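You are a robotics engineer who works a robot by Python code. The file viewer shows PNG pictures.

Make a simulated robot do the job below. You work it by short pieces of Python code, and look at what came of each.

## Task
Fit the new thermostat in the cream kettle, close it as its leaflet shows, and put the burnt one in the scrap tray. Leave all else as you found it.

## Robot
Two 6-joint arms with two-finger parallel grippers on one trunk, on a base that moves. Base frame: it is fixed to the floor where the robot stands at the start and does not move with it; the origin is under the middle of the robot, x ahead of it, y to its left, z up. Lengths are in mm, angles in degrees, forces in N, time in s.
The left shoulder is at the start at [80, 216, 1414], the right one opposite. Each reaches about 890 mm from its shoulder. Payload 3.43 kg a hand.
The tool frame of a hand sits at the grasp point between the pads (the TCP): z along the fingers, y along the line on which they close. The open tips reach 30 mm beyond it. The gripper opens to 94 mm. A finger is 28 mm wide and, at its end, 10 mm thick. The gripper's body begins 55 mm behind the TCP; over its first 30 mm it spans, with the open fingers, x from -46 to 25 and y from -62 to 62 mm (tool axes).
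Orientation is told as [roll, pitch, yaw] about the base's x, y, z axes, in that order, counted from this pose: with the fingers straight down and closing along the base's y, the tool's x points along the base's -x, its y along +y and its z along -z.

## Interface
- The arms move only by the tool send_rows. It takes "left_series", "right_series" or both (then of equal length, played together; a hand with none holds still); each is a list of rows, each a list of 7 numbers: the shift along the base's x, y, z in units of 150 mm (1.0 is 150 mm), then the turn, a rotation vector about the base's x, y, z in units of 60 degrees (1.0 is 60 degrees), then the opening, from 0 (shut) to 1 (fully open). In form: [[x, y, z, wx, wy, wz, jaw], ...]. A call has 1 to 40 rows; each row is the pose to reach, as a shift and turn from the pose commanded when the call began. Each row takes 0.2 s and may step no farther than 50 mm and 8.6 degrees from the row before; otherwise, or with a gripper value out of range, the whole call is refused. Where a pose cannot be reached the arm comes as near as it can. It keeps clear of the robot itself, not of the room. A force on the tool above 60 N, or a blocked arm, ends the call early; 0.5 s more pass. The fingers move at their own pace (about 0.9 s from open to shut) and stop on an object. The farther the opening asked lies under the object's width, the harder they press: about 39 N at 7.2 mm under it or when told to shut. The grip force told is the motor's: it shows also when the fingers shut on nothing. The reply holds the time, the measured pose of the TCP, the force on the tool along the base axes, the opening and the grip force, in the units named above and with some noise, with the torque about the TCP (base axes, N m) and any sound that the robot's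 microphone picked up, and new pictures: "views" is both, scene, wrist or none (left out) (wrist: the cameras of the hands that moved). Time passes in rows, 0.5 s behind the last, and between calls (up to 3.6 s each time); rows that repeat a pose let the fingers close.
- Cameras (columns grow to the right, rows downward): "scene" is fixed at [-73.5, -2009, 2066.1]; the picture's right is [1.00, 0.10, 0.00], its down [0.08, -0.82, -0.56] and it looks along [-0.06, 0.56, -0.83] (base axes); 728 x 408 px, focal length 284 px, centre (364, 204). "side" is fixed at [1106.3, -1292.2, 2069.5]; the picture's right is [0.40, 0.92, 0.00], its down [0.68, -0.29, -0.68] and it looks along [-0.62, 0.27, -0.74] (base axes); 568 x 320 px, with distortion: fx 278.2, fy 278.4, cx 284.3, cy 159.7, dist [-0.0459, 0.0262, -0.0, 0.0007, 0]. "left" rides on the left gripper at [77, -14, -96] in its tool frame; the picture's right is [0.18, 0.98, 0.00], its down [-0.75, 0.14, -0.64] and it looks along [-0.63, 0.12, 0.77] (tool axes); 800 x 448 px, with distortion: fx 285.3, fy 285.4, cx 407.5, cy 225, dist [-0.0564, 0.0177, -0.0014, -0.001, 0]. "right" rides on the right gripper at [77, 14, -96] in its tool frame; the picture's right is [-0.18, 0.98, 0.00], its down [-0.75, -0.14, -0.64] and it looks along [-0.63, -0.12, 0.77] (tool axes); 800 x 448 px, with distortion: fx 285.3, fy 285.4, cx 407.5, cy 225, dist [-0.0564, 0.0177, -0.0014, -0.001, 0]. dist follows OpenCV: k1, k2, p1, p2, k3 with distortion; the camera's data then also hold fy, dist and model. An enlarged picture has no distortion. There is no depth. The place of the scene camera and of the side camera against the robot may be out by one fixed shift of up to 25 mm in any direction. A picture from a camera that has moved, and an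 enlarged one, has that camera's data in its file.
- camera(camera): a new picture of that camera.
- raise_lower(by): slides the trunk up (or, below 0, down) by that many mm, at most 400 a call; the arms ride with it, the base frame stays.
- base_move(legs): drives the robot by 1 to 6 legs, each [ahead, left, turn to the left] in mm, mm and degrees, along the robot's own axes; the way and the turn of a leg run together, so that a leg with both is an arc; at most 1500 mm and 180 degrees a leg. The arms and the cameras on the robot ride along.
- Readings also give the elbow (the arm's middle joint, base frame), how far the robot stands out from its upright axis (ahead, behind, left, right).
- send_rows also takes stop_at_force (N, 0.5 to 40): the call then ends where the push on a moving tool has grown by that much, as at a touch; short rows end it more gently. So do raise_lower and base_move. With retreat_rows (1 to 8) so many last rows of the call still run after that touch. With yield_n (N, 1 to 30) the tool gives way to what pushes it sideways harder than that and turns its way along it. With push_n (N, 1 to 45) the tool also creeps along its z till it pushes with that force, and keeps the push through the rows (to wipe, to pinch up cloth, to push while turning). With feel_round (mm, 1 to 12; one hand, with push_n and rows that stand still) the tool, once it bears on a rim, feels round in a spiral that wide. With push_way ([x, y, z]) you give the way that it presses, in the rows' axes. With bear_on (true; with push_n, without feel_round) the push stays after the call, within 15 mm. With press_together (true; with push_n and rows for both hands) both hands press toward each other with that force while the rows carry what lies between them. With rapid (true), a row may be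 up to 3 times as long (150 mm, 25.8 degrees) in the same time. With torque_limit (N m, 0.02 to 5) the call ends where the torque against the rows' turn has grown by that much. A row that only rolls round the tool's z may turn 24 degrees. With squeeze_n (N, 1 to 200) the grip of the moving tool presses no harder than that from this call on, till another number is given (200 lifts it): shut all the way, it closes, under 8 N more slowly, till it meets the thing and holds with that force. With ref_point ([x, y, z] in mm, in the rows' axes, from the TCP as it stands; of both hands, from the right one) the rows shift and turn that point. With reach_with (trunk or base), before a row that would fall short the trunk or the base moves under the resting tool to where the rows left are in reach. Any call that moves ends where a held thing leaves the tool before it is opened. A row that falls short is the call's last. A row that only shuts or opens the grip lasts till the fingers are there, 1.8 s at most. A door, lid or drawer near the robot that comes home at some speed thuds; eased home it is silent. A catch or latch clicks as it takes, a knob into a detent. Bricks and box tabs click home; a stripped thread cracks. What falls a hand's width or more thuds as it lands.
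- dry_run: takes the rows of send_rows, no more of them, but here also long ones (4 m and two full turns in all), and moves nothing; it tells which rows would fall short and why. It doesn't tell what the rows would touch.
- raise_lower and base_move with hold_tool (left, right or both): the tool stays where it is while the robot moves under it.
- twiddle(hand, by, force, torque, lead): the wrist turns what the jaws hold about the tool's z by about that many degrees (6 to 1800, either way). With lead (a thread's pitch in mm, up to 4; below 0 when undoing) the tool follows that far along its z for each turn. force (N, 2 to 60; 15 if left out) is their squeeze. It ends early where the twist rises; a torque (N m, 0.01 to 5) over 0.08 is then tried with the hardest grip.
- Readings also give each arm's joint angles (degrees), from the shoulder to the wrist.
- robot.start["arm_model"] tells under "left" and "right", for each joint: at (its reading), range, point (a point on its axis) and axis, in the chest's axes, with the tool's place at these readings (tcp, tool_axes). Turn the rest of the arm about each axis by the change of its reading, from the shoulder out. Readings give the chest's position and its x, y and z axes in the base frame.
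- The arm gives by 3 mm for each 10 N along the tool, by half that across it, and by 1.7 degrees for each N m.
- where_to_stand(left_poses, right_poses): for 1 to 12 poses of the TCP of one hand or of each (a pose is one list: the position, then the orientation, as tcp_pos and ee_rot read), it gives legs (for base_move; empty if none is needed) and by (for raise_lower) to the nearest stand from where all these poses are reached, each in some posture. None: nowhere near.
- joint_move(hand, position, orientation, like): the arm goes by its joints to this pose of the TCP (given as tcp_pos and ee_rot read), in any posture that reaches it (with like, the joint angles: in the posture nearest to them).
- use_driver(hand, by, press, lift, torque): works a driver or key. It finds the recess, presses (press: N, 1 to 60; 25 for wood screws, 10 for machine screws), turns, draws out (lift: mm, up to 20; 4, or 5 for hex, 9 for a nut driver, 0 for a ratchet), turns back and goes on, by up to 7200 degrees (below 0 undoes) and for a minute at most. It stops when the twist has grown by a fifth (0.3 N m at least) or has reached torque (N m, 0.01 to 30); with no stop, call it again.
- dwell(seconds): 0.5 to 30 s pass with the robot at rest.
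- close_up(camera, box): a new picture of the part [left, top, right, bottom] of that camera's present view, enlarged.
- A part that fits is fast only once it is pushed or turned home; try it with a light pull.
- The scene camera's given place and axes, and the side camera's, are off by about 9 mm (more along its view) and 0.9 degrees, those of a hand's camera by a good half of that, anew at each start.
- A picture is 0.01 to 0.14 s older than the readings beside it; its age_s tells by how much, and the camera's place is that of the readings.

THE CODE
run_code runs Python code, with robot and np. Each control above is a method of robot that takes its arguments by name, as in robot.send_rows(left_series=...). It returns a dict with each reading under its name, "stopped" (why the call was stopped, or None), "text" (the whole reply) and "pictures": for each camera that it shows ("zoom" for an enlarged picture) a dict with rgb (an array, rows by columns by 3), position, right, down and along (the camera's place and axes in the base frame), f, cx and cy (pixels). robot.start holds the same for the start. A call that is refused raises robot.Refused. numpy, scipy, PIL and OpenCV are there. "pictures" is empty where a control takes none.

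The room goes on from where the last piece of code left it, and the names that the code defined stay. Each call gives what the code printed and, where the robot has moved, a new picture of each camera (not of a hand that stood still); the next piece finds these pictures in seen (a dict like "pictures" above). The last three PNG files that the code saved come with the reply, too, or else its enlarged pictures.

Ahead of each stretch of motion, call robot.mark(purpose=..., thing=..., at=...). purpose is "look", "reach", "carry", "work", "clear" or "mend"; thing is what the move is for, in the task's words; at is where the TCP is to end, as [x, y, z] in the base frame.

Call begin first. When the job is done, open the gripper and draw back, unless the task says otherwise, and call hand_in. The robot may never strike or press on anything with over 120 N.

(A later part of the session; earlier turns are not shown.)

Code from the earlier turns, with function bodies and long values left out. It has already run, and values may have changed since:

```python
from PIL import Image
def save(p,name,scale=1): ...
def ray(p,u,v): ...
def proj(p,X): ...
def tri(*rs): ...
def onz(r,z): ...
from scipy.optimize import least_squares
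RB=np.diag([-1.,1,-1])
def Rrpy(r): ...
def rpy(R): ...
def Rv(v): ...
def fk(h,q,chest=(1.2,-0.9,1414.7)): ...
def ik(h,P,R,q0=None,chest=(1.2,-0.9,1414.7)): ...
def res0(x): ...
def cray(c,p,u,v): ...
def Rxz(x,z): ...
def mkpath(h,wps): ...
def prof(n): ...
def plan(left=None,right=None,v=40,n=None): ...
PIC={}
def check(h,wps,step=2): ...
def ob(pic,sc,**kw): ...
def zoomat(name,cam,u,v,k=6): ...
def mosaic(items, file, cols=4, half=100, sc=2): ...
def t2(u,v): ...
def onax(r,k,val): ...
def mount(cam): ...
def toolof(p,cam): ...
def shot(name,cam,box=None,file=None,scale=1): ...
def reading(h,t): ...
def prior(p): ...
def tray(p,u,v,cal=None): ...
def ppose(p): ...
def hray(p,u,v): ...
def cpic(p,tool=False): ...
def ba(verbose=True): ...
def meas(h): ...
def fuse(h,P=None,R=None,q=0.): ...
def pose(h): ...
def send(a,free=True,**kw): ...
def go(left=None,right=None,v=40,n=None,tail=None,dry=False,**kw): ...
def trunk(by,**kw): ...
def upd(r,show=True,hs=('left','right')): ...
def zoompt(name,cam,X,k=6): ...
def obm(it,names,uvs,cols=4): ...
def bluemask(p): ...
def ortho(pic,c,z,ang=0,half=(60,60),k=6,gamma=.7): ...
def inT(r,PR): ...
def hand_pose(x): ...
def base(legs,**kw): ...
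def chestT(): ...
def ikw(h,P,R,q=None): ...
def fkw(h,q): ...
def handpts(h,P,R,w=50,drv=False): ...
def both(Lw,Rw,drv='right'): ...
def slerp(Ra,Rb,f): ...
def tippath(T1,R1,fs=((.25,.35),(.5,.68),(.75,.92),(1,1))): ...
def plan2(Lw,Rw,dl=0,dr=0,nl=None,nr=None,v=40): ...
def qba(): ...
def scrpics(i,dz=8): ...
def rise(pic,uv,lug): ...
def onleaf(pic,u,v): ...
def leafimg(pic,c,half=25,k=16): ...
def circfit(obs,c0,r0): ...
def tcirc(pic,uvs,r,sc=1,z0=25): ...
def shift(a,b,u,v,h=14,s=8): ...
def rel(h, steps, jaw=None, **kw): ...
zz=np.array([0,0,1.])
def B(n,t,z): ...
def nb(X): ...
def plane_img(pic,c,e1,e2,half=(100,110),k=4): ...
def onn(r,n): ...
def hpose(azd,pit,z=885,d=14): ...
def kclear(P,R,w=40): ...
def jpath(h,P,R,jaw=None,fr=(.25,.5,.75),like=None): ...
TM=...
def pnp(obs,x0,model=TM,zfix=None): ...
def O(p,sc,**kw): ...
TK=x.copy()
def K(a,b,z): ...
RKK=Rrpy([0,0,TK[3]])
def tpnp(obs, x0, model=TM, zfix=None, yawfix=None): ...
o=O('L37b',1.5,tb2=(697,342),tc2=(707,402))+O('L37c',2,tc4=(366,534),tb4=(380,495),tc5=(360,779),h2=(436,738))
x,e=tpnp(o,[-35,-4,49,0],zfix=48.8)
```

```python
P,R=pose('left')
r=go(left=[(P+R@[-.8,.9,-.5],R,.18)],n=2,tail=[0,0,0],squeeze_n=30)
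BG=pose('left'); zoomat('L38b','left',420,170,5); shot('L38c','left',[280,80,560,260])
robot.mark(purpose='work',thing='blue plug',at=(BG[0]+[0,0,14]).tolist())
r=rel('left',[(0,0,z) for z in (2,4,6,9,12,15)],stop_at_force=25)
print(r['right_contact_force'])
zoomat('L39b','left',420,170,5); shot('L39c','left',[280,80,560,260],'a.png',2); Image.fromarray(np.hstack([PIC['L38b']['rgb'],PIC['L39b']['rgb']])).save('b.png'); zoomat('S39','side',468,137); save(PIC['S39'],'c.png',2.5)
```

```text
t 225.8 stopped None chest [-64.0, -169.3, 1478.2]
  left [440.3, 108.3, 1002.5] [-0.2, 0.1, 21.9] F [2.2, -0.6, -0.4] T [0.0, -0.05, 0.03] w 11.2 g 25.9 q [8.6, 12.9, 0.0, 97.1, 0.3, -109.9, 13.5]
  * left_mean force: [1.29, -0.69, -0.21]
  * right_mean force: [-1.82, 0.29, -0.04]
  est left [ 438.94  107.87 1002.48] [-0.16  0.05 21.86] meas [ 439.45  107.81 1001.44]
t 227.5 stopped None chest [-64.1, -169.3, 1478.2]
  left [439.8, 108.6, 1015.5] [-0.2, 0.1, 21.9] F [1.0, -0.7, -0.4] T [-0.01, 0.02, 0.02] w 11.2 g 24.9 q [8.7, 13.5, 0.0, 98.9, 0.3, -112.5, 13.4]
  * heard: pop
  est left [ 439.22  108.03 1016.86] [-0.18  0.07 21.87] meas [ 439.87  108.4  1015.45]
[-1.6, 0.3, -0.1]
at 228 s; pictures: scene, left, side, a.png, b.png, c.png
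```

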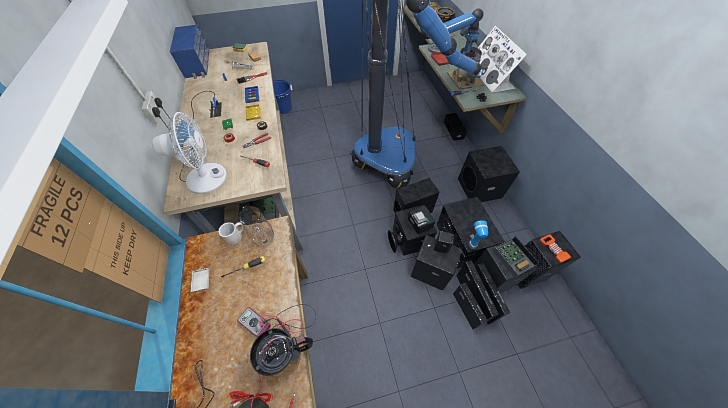

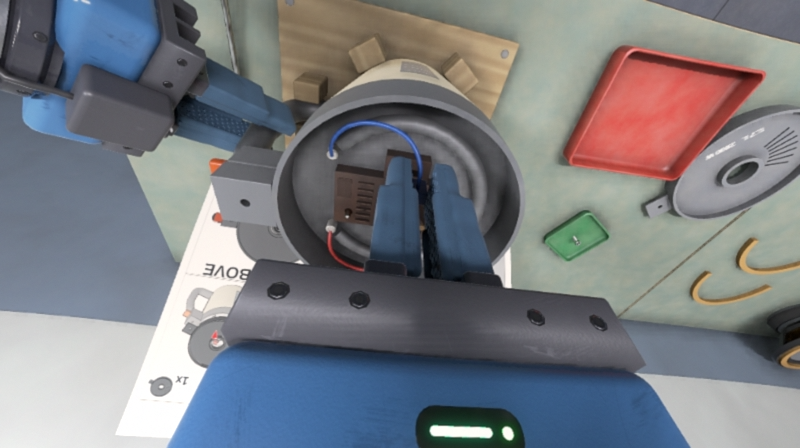

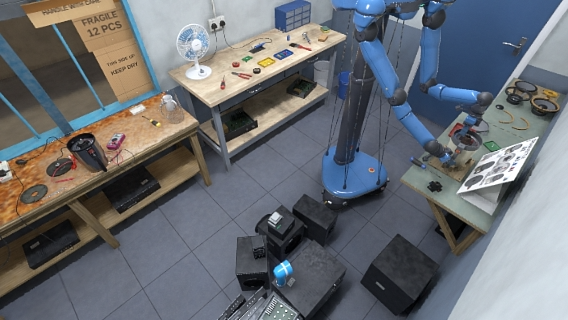

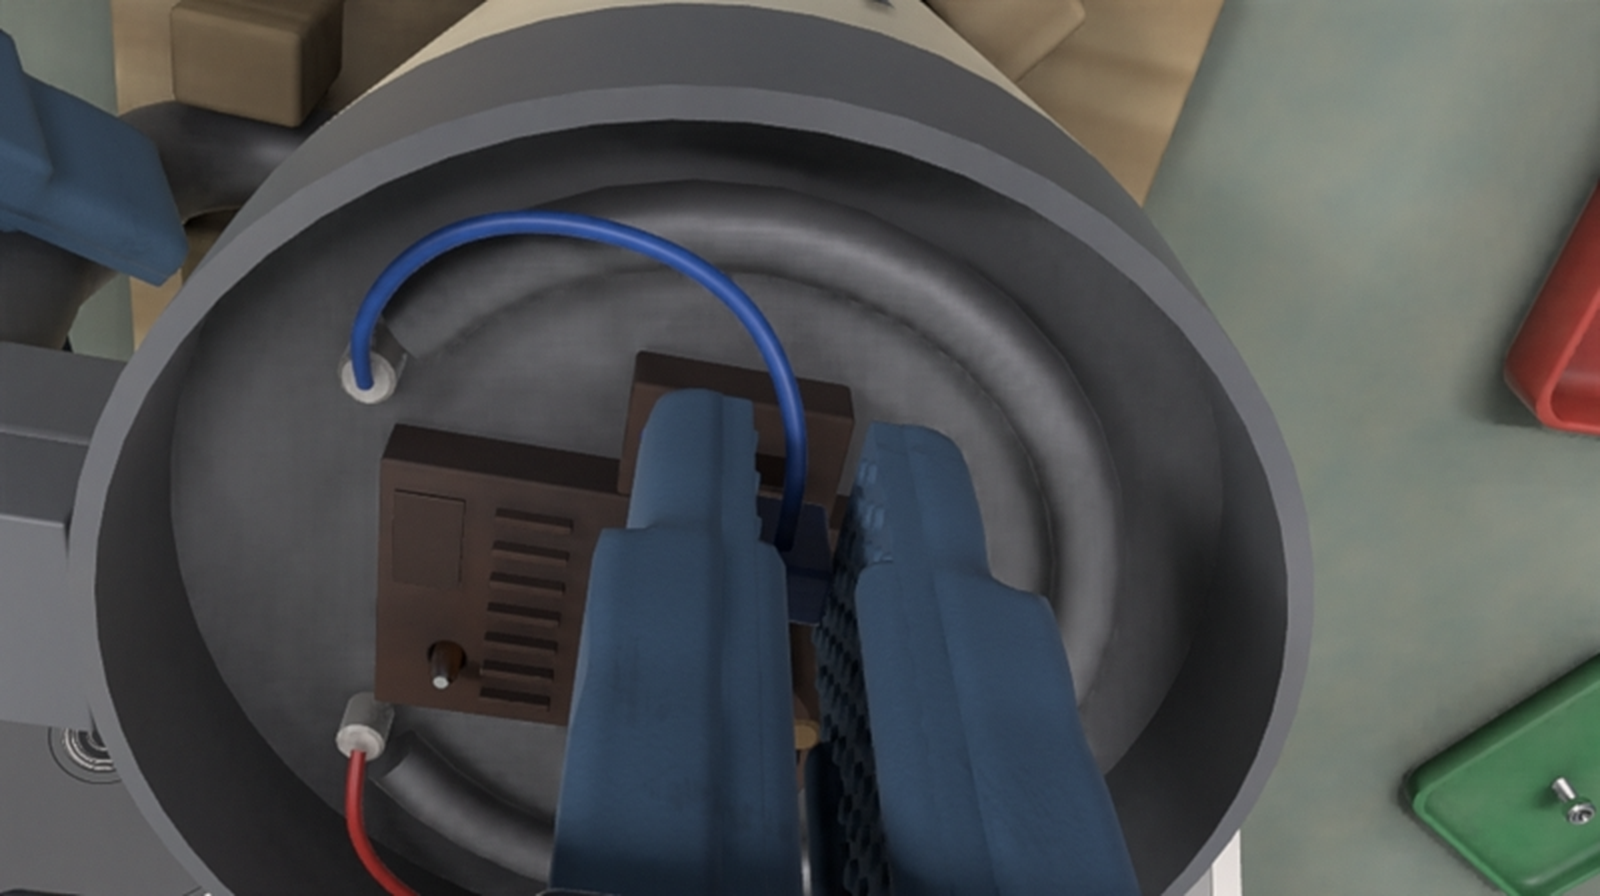

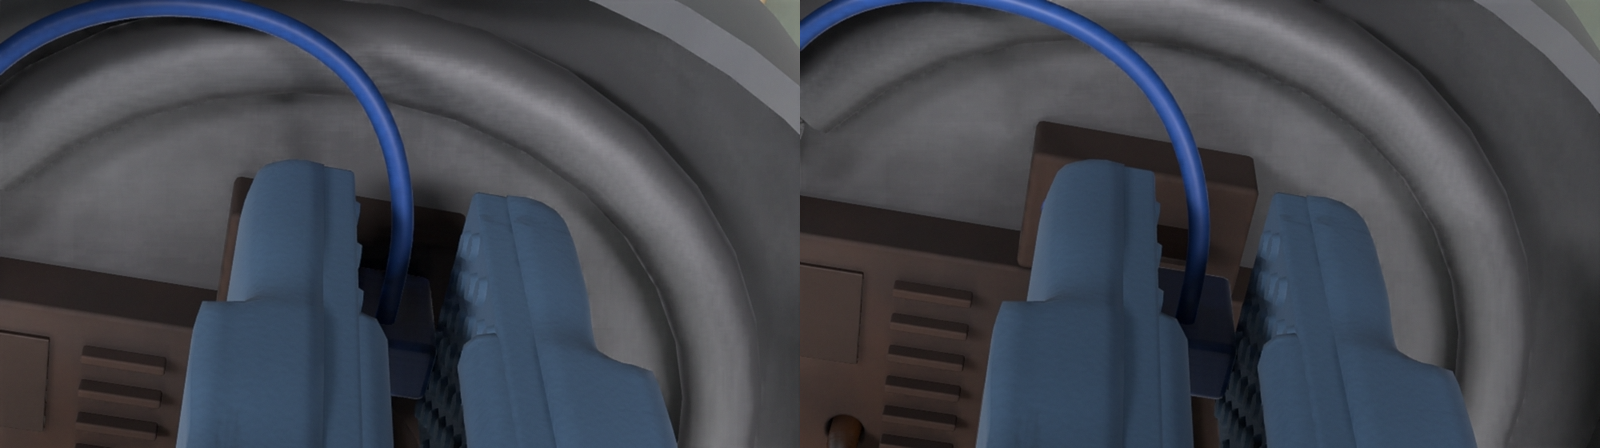

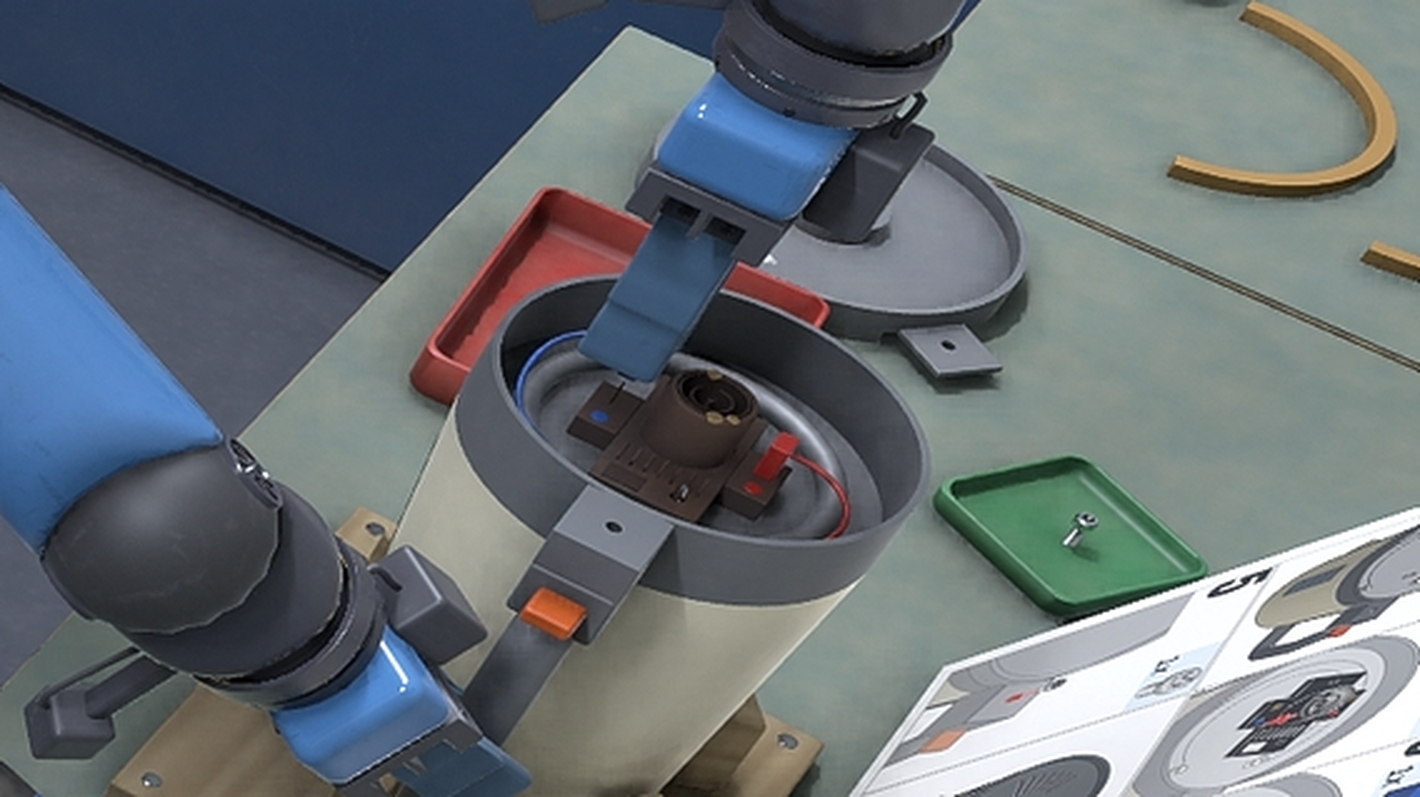

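```python
ea=Rv([0,0,TK[3]])@[1,0,0]; eb=Rv([0,0,TK[3]])@[0,1,0]
def krel(steps,**kw): return rel('left',[tuple(s[0]*ea+s[1]*eb+s[2]*zz)+tuple(s[3:]) for s in steps],**kw)
robot.mark(purpose='carry',thing='blue plug',at=K(-36,25,993).tolist())
r=krel([(-.3,5,0),(-.6,12,-1),(-.8,18,-3),(-.8,20.5,-7),(-.8,20.5,-12),(-.8,20.5,-17),(-.8,20.5,-21)]+[(-.8,20.5,-21-1.2*i) for i in range(1,8)],stop_at_force=2.5)
zoomat('L40b','left',420,170,5); shot('L40c','left',[280,80,560,260],'a.png',2); zoomat('S40','side',468,137); save(PIC['S40'],'c.png',2.5)
```

```text
t 229.0 stopped stopped in row 4 (left hand): the force on the tool changed by as much as was asked; the commanded pose now lies on the row's line, as far along as the tool got chest [-64.0, -169.6, 1478.2]
  left [435.4, 120.3, 1014.9] [-0.3, 0.0, 22.1] F [1.0, -2.4, -0.2] T [-0.04, -0.09, 0.01] w 11.3 g 25.7 q [10.5, 13.1, 0.0, 99.1, 0.4, -112.2, 11.8]
  * stopped in row 4 (left hand): the force on the tool changed by as much as was asked; the commanded pose now lies on the row's line, as far along as the tool got
  est left [ 434.96  120.23 1014.47] [-0.28  0.07 22.02] meas [ 434.96  120.23 1014.47]
at 229 s; pictures: scene, left, side, a.png, c.png
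```

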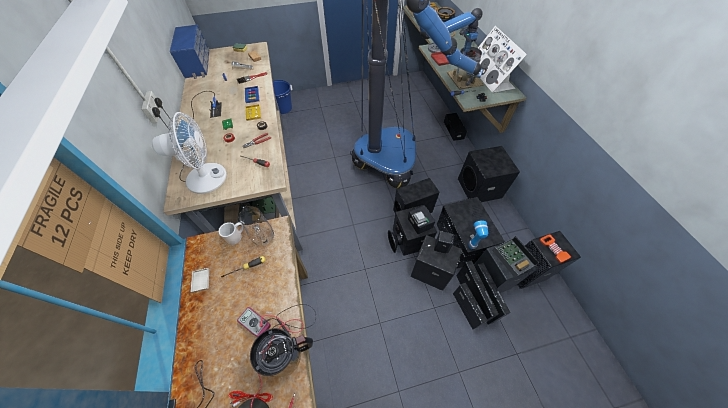

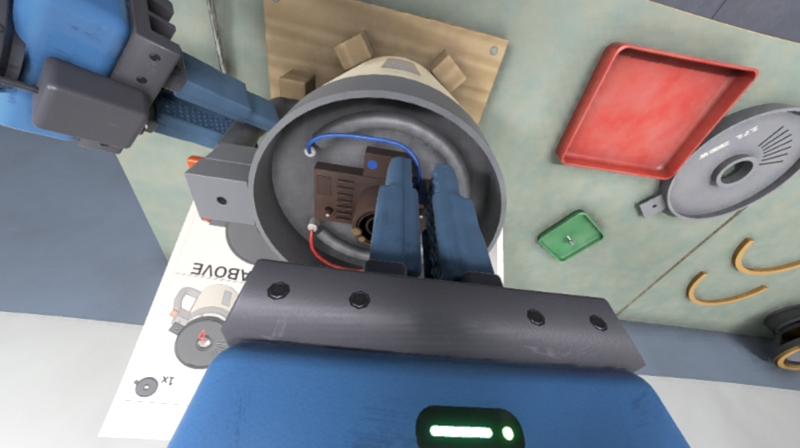

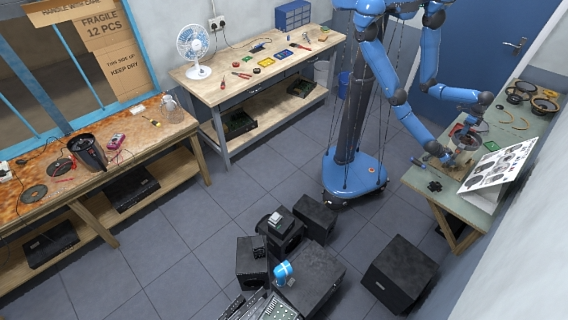

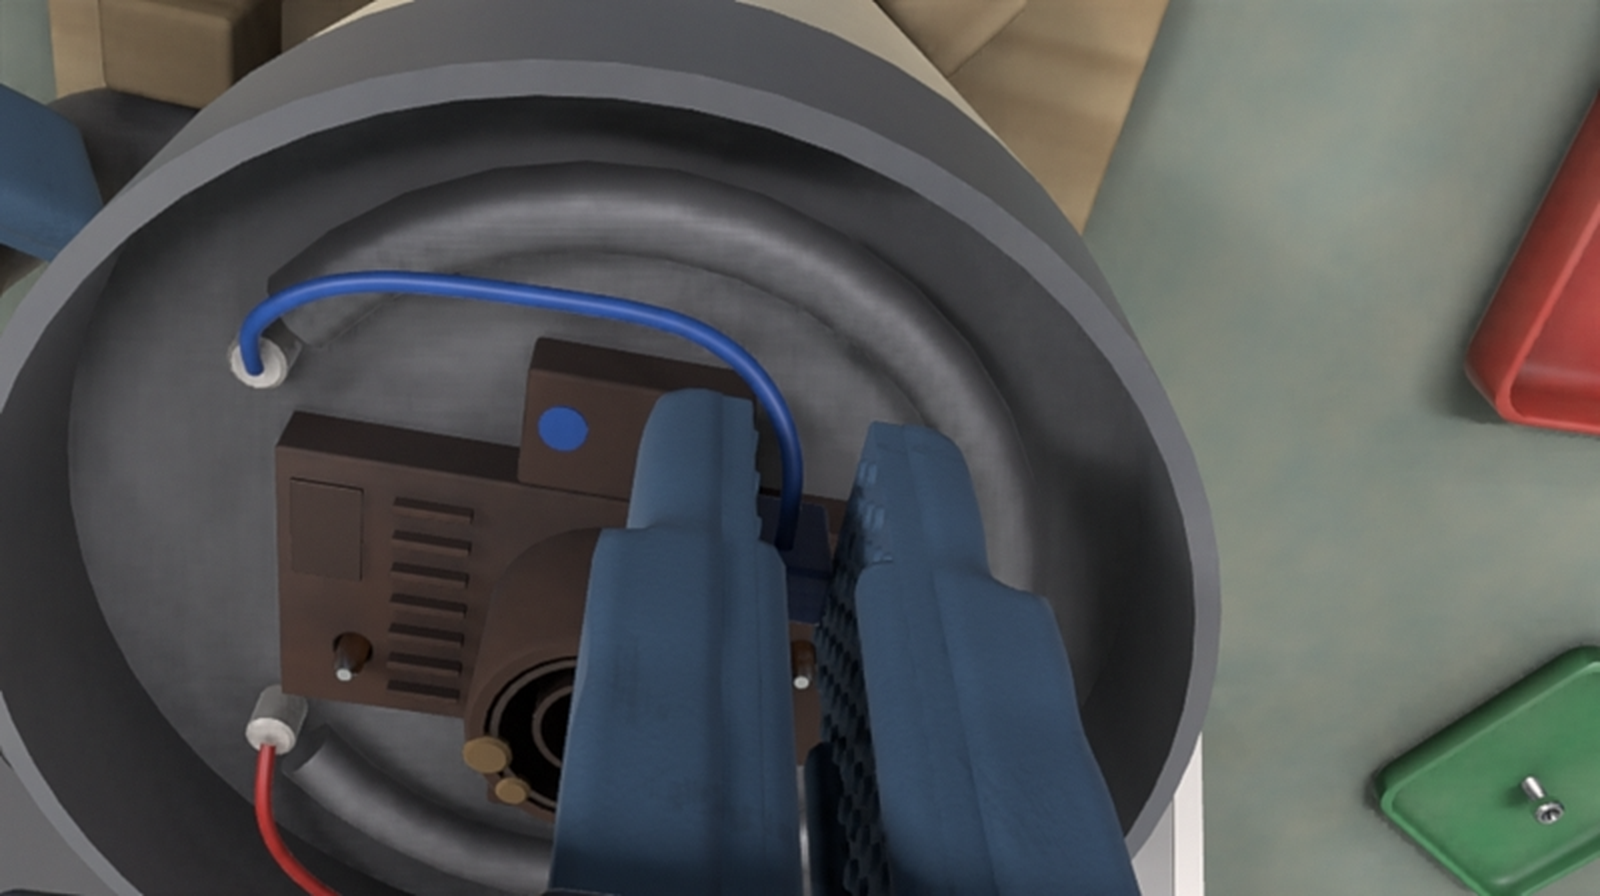

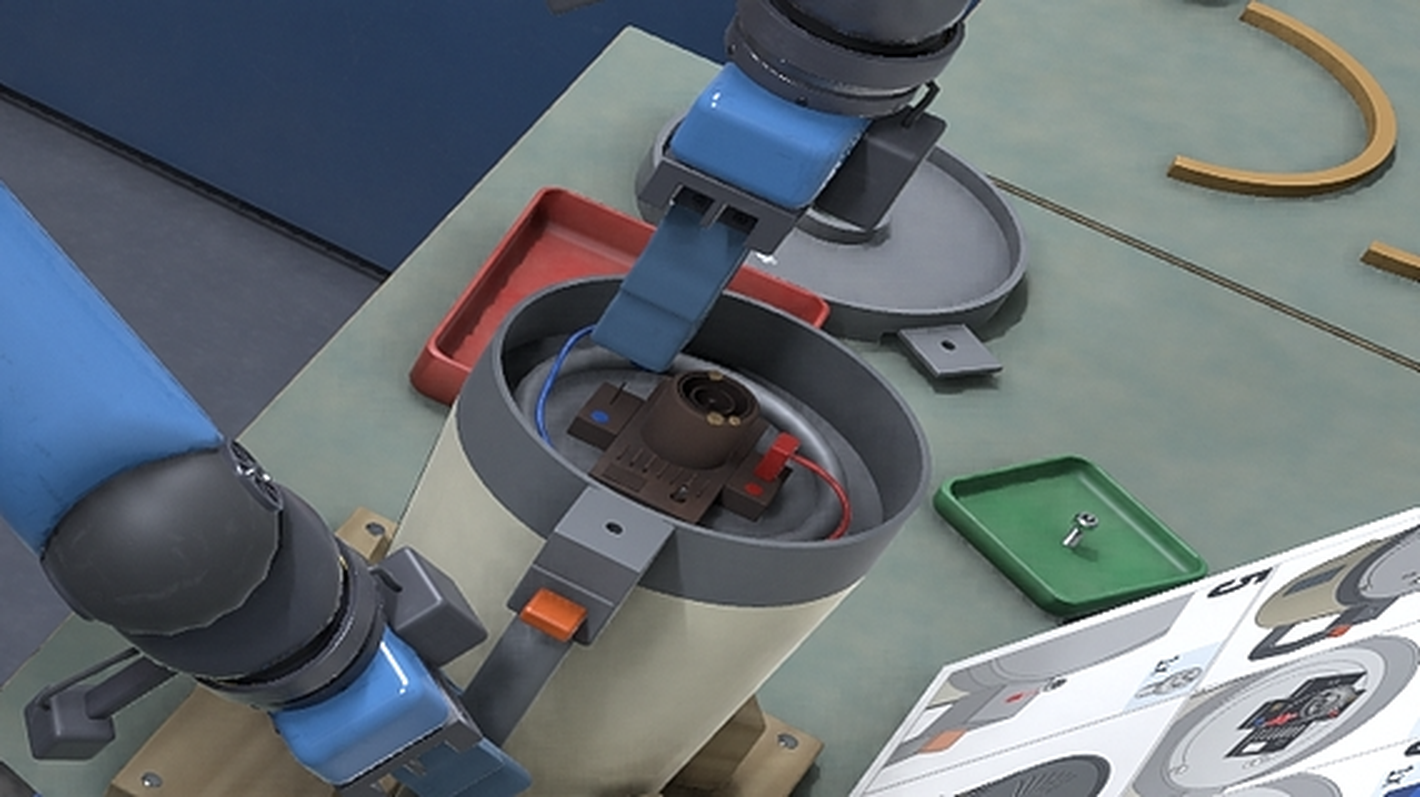

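```python
o=O('L39c',2,tb3=(638,351),tb2=(849,386),tc2=(855,424),tc4=(381,460),tb4=(396,424),tc5=(374,699),h2=(446,660),tc3=(632,388))
x,e=tpnp(o,[-35,-4,62,0]); print(x,e)
x,e=tpnp(o,[-35,-4,62,0],zfix=62.5); print(x,e); X39=x
def toK(x,r):
    M=RB@Rv([0,0,x[3]]); return M.T@(r[0]-x[:3]),M.T@r[1]
for z in (9,11,13,15): print(z,onax(toK(x,tray('L39c',368/2,378/2)),2,z),onax(toK(x,tray('L39c',360/2,742/2)),2,z))
print('element inner',[np.linalg.norm(onax(toK(x,tray('L39c',u/2,v/2)),2,0)) for u,v in[(420,355),(550,285),(700,267),(900,330)]],'outer',[np.linalg.norm(onax(toK(x,tray('L39c',u/2,v/2)),2,2)) for u,v in[(700,180),(1000,290)]])
print('tab base',onax(toK(x,tray('L39c',775/2,458/2)),2,9.6),'plug bottom corner',onax(tray('L39b',429,278),2,39.3),'top',onax(tray('L39b',434,349),2,24),onax(tray('L39b',423,398),2,24))
o=O('L40c',2,tb3=(540,338),tc4=(276,446),tb4=(295,410),tc5=(282,692),h2=(352,652),tc3=(531,374),blue=(563,429))
x,e=tpnp(o,[-35,-4,62,0],zfix=61.3); print(x,e,'tcp in K',toK(x,(np.zeros(3),zz))[0])
```

```text
[-33.93  -4.63  62.53  -0.23] [0.19 0.27 0.28 0.19 0.31 0.37 0.58 0.55]
[-33.91  -4.63  62.5   -0.23] [0.19 0.26 0.28 0.19 0.32 0.37 0.58 0.55]
9 [-30.29 -45.63   9.  ] [ 29.15 -45.54   9.  ]
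11 [-31.35 -45.27  11.  ] [ 27.32 -45.17  11.  ]
13 [-32.41 -44.9   13.  ] [ 25.5  -44.81  13.  ]
15 [-33.48 -44.53  15.  ] [ 23.68 -44.44  15.  ]
element inner [np.float64(50.64851789914535), np.float64(49.32500788732896), np.float64(48.4711941112275), np.float64(48.11840058404053)] outer [np.float64(59.6087762291848), np.float64(59.845400120916295)]
tab base [-29.07   5.17   9.6 ] plug bottom corner [-2.61  5.96 39.3 ] top [-2.31  5.57 24.  ] [-8.91  5.86 24.  ]
[-33.93 -17.34  61.3   -0.54] [0.02 0.24 0.26 0.62 0.55 0.23 0.08] tcp in K [-34.1   17.01  61.3 ]
at 229 s; pictures: none, as the robot has not moved
```

```python
robot.mark(purpose='carry',thing='blue plug',at=K(-38.3,-24.5,993).tolist())
r=krel([(-1,-5,1),(-2.5,-14,1.5),(-3.5,-25,1),(-4.2,-35,-1),(-4.2,-41,-5),(-4.2,-41.5,-10),(-4.2,-41.5,-15),(-4.2,-41.5,-18)]+[(-4.2,-41.5,-18-1.2*i) for i in range(1,8)],stop_at_force=3)
zoomat('L41b','left',420,170,5); shot('L41c','left',[280,80,560,260],'a.png',2); zoomat('S41','side',468,137); save(PIC['S41'],'c.png',2.5)
```

```text
t 232.7 stopped stopped in row 12 (left hand): the force on the tool changed by as much as was asked; the commanded pose now lies on the row's line, as far along as the tool got chest [-63.9, -169.2, 1478.2]
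  left [446.1, 80.9, 993.4] [-0.2, 0.1, 21.9] F [1.1, 2.5, 0.4] T [0.01, -0.01, 0.01] w 11.3 g 25.5 q [4.8, 13.1, 0.0, 95.3, 0.2, -108.4, 17.2]
  * stopped in row 12 (left hand): the force on the tool changed by as much as was asked; the commanded pose now lies on the row's line, as far along as the tool got
  est left [445.74  80.15 993.17] [-0.22  0.16 21.87] meas [445.74  80.15 993.17]
at 233 s; pictures: scene, left, side, a.png, c.png
```

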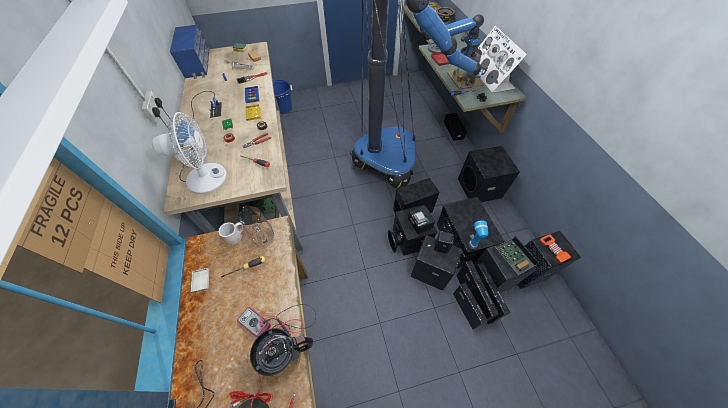

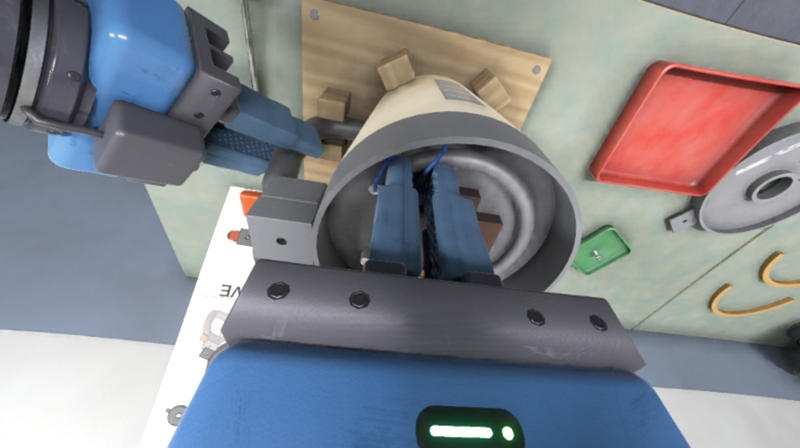

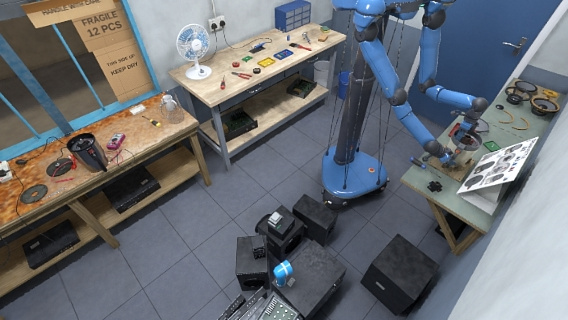

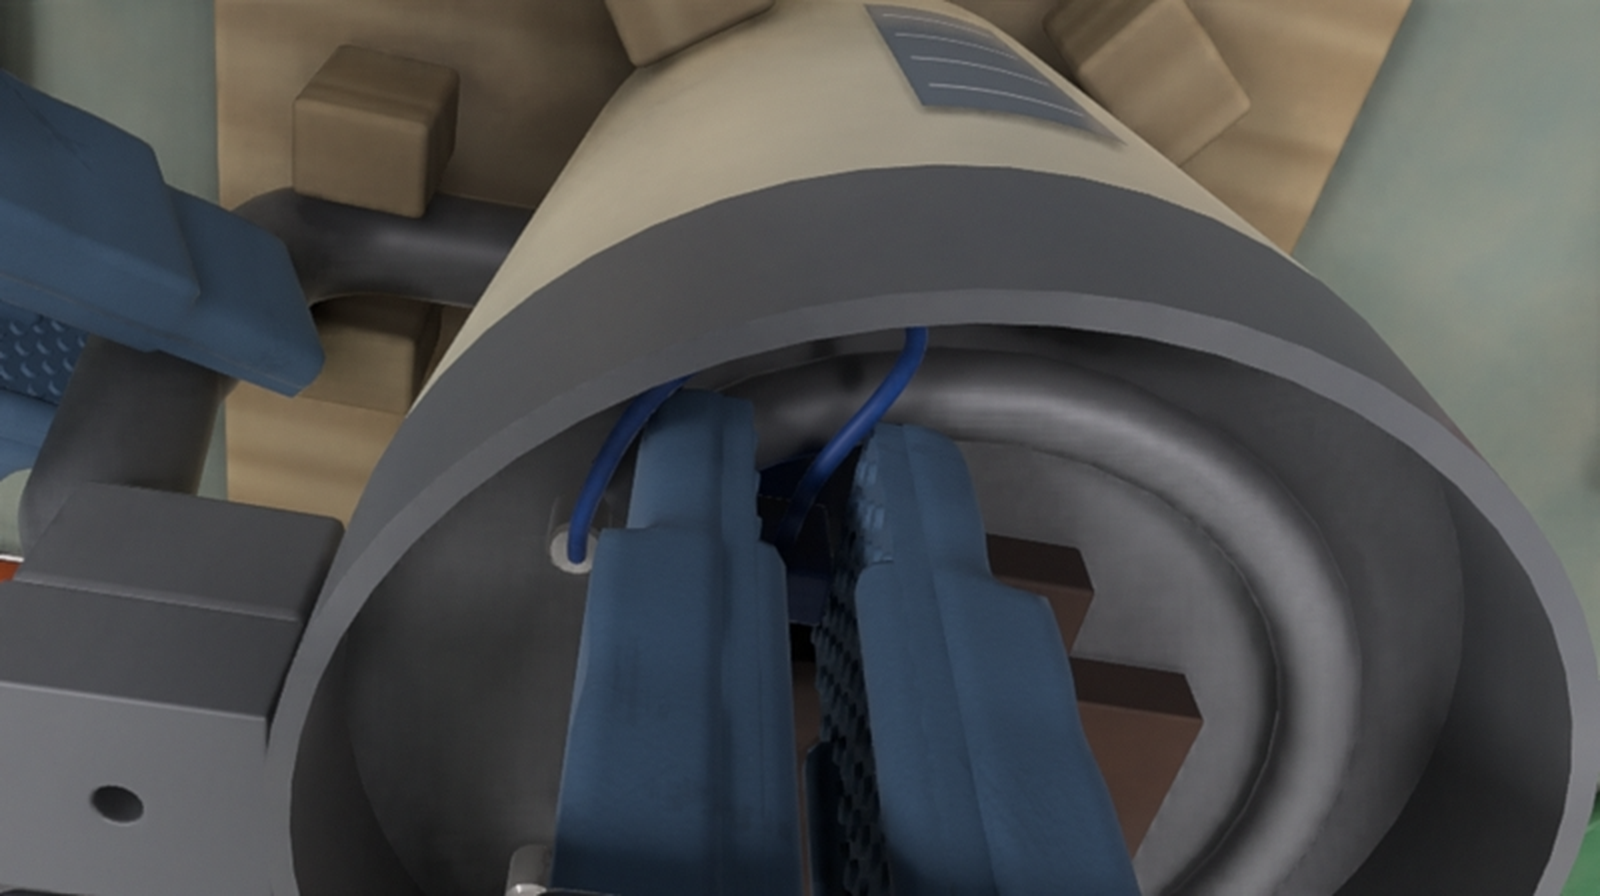

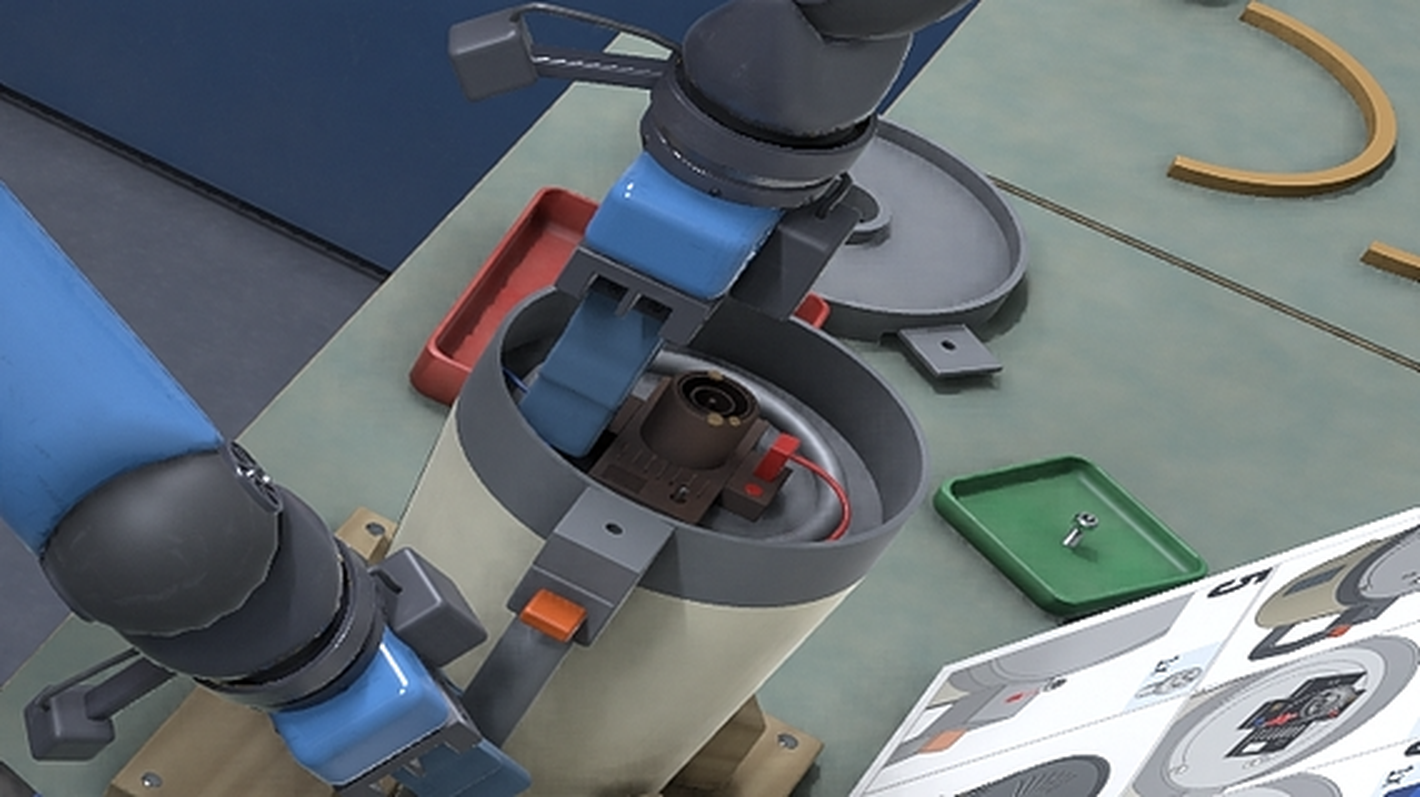

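```python
robot.mark(purpose='clear',thing='blue plug',at=K(-38.3,-24.5,1022).tolist())
r=krel([(0,0,0,.15),(0,0,0,.19),(0,0,0,.19)])
BP=pose('left')
def bright(name,file,sc=1.5,g=.55):
    im=(255*(PIC[name]['rgb']/255.)**g).astype(np.uint8); Image.fromarray(im).resize((int(im.shape[1]*sc),int(im.shape[0]*sc)),Image.LANCZOS).save(file)
zoomat('L42b','left',420,170,5); bright('L42b','b.png'); shot('L42c','left',[280,80,560,260],'a.png',2)
```

```text
t 233.6 stopped None chest [-64.0, -169.2, 1478.2]
  left [445.3, 80.5, 992.6] [-0.1, 0.1, 21.8] F [-2.1, 2.0, 0.9] T [0.05, 0.0, -0.04] w 18.3 g 0.1 q [4.8, 13.0, 0.0, 95.4, 0.1, -108.4, 17.2]
  * left_mean force: [-0.18, 1.44, 0.65]
  * right_mean force: [-0.33, -1.18, 0.01]
  est left [445.41  80.03 992.97] [-0.16  0.17 21.83] meas [445.1   79.92 992.77]
at 234 s; pictures: scene, left, side, b.png, a.png
```

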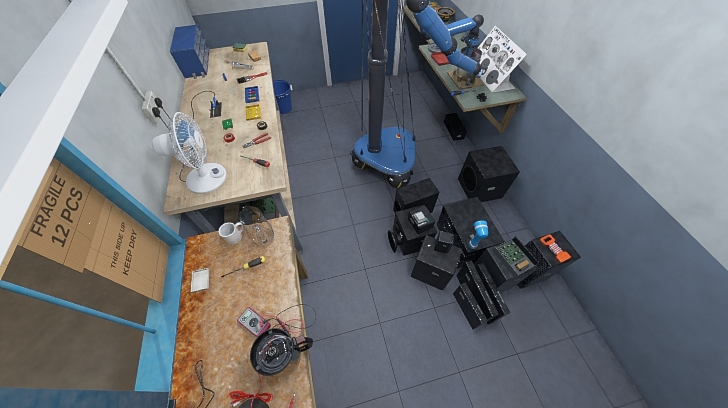

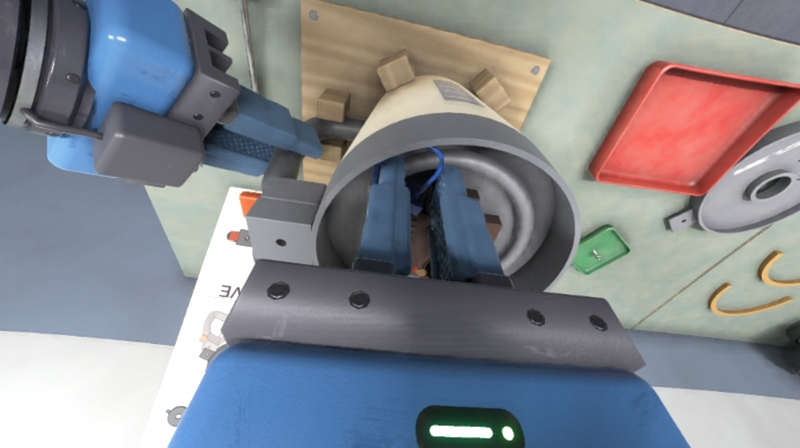

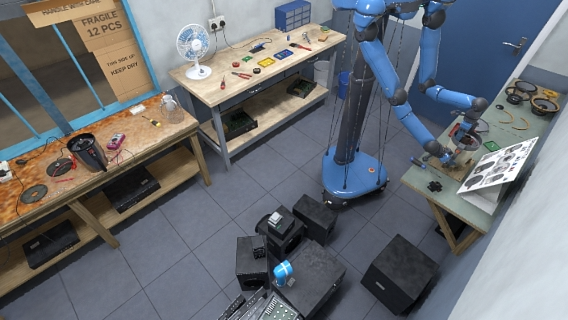

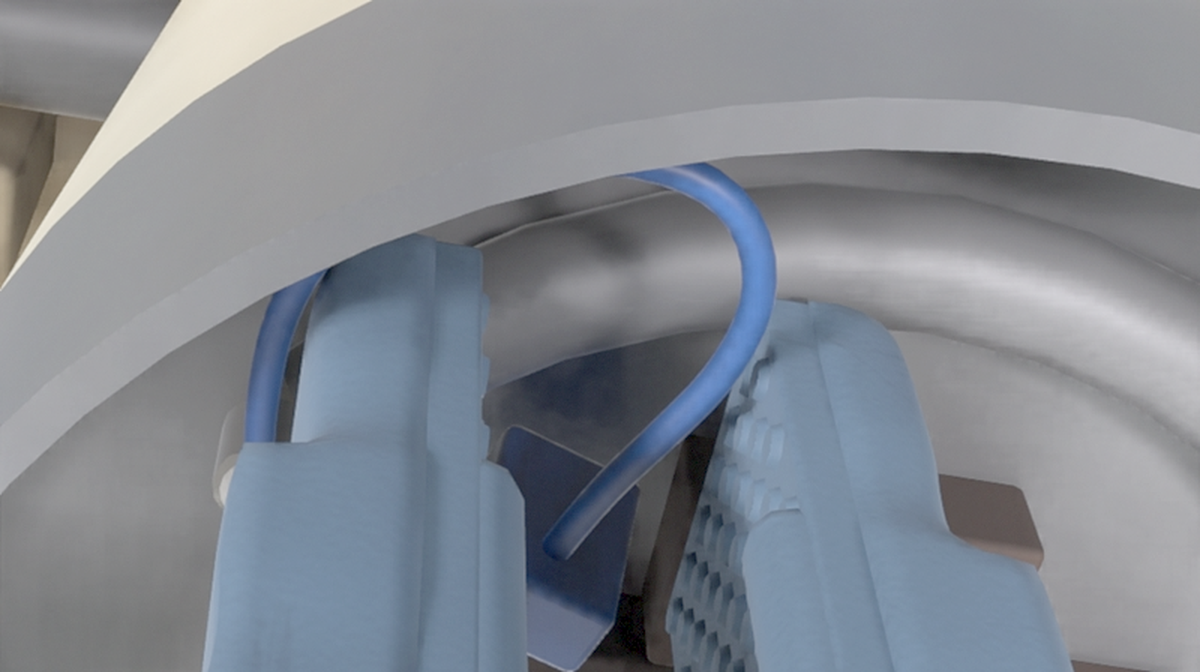

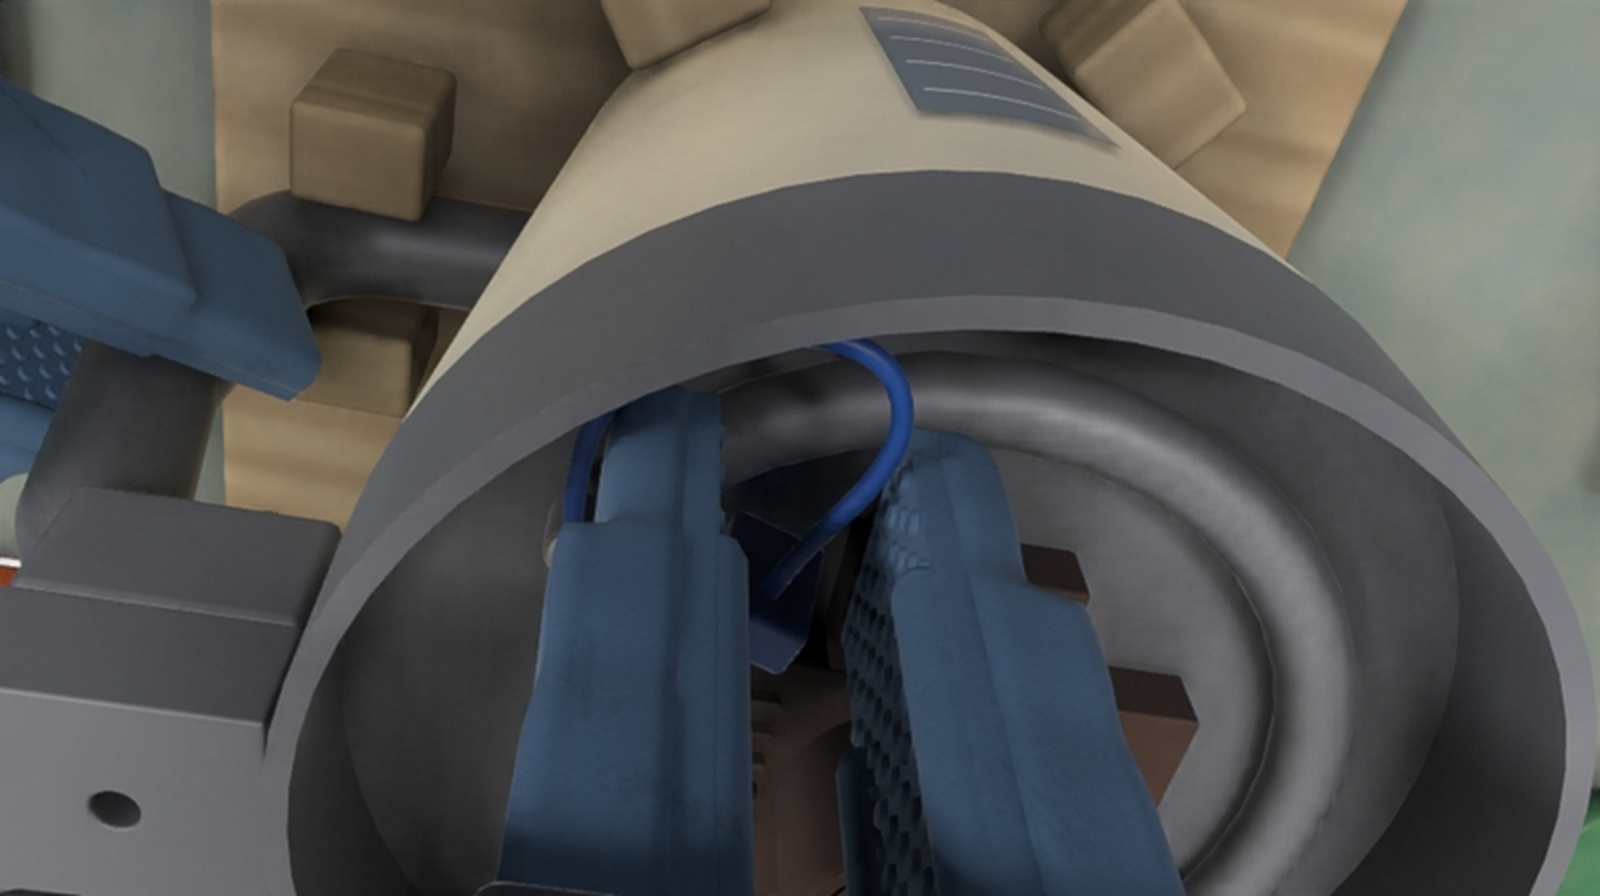

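```python
PM={f'{t}{f}{s}':np.array([(-3.3 if f=='f' else 3.3),(-5.45 if s=='l' else 5.45),(15.2 if t=='t' else 0)]) for t in'tb' for f in'fk' for s in'lr'}
def fit6(obs,x0,model=PM,prior=None):
    def f(x):
        out=[]
        for n,p,u,v in obs:
            o,d=tray(p,u,v); X=x[:3]+RB@Rv(x[3:])@model[n]; out+=list(np.cross(X-o,d))
        return out+([] if prior is None else list(prior(x)))
    s=least_squares(f,x0); return s.x,np.linalg.norm(s.fun[:3*len(obs)].reshape(-1,3),axis=1)
def corners(x): return {n:x[:3]+RB@Rv(x[3:])@v for n,v in PM.items()}
zoomat('L42d','left',420,195,6); bright('L42d','a.png',2,.45)
o=O('L42b',1.5,bfl=(513,426),bfr=(640,487),tfr=(614,624),tkr=(576,671))
for zb in (39.6,36):
    x,e=fit6(o,[-6,0,39,0,0,0],prior=lambda x:[max(c[2] for c in corners(x).values())-zb]); print(x,e); print(corners(x))
zoomat('C42','scene',466,52); mosaic([('C42',364,204)],'b.png',cols=1,half=80,sc=6)
```

```text
[ -9.18   0.56  38.44   6.27  11.9  -14.82] [0.17 0.17 0.1  0.17]
{'tfl': array([-7.5 , -5.91, 23.38]), 'tfr': array([-10.39,   4.56,  22.5 ]), 'tkl': array([-13.74,  -7.51,  24.81]), 'tkr': array([-16.63,   2.96,  23.93]), 'bfl': array([-4.62, -3.88, 38.16]), 'bfr': array([-7.51,  6.6 , 37.28]), 'bkl': array([-10.86,  -5.48,  39.6 ]), 'bkr': array([-13.75,   5.  ,  38.72])}
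[ -7.06  -0.02  34.88   7.02   9.8  -14.73] [0.05 0.09 0.2  0.36]
{'tfl': array([-4.8 , -6.61, 19.95]), 'tfr': array([-7.66,  3.85, 18.87]), 'tkl': array([-11.09,  -8.21,  21.16]), 'tkr': array([-13.95,   2.25,  20.08]), 'bfl': array([-2.48, -4.45, 34.81]), 'bfr': array([-5.35,  6.01, 33.74]), 'bkl': array([-8.77, -6.05, 36.02]), 'bkr': array([-11.64,   4.41,  34.95])}
at 234 s; pictures: a.png, b.png
```

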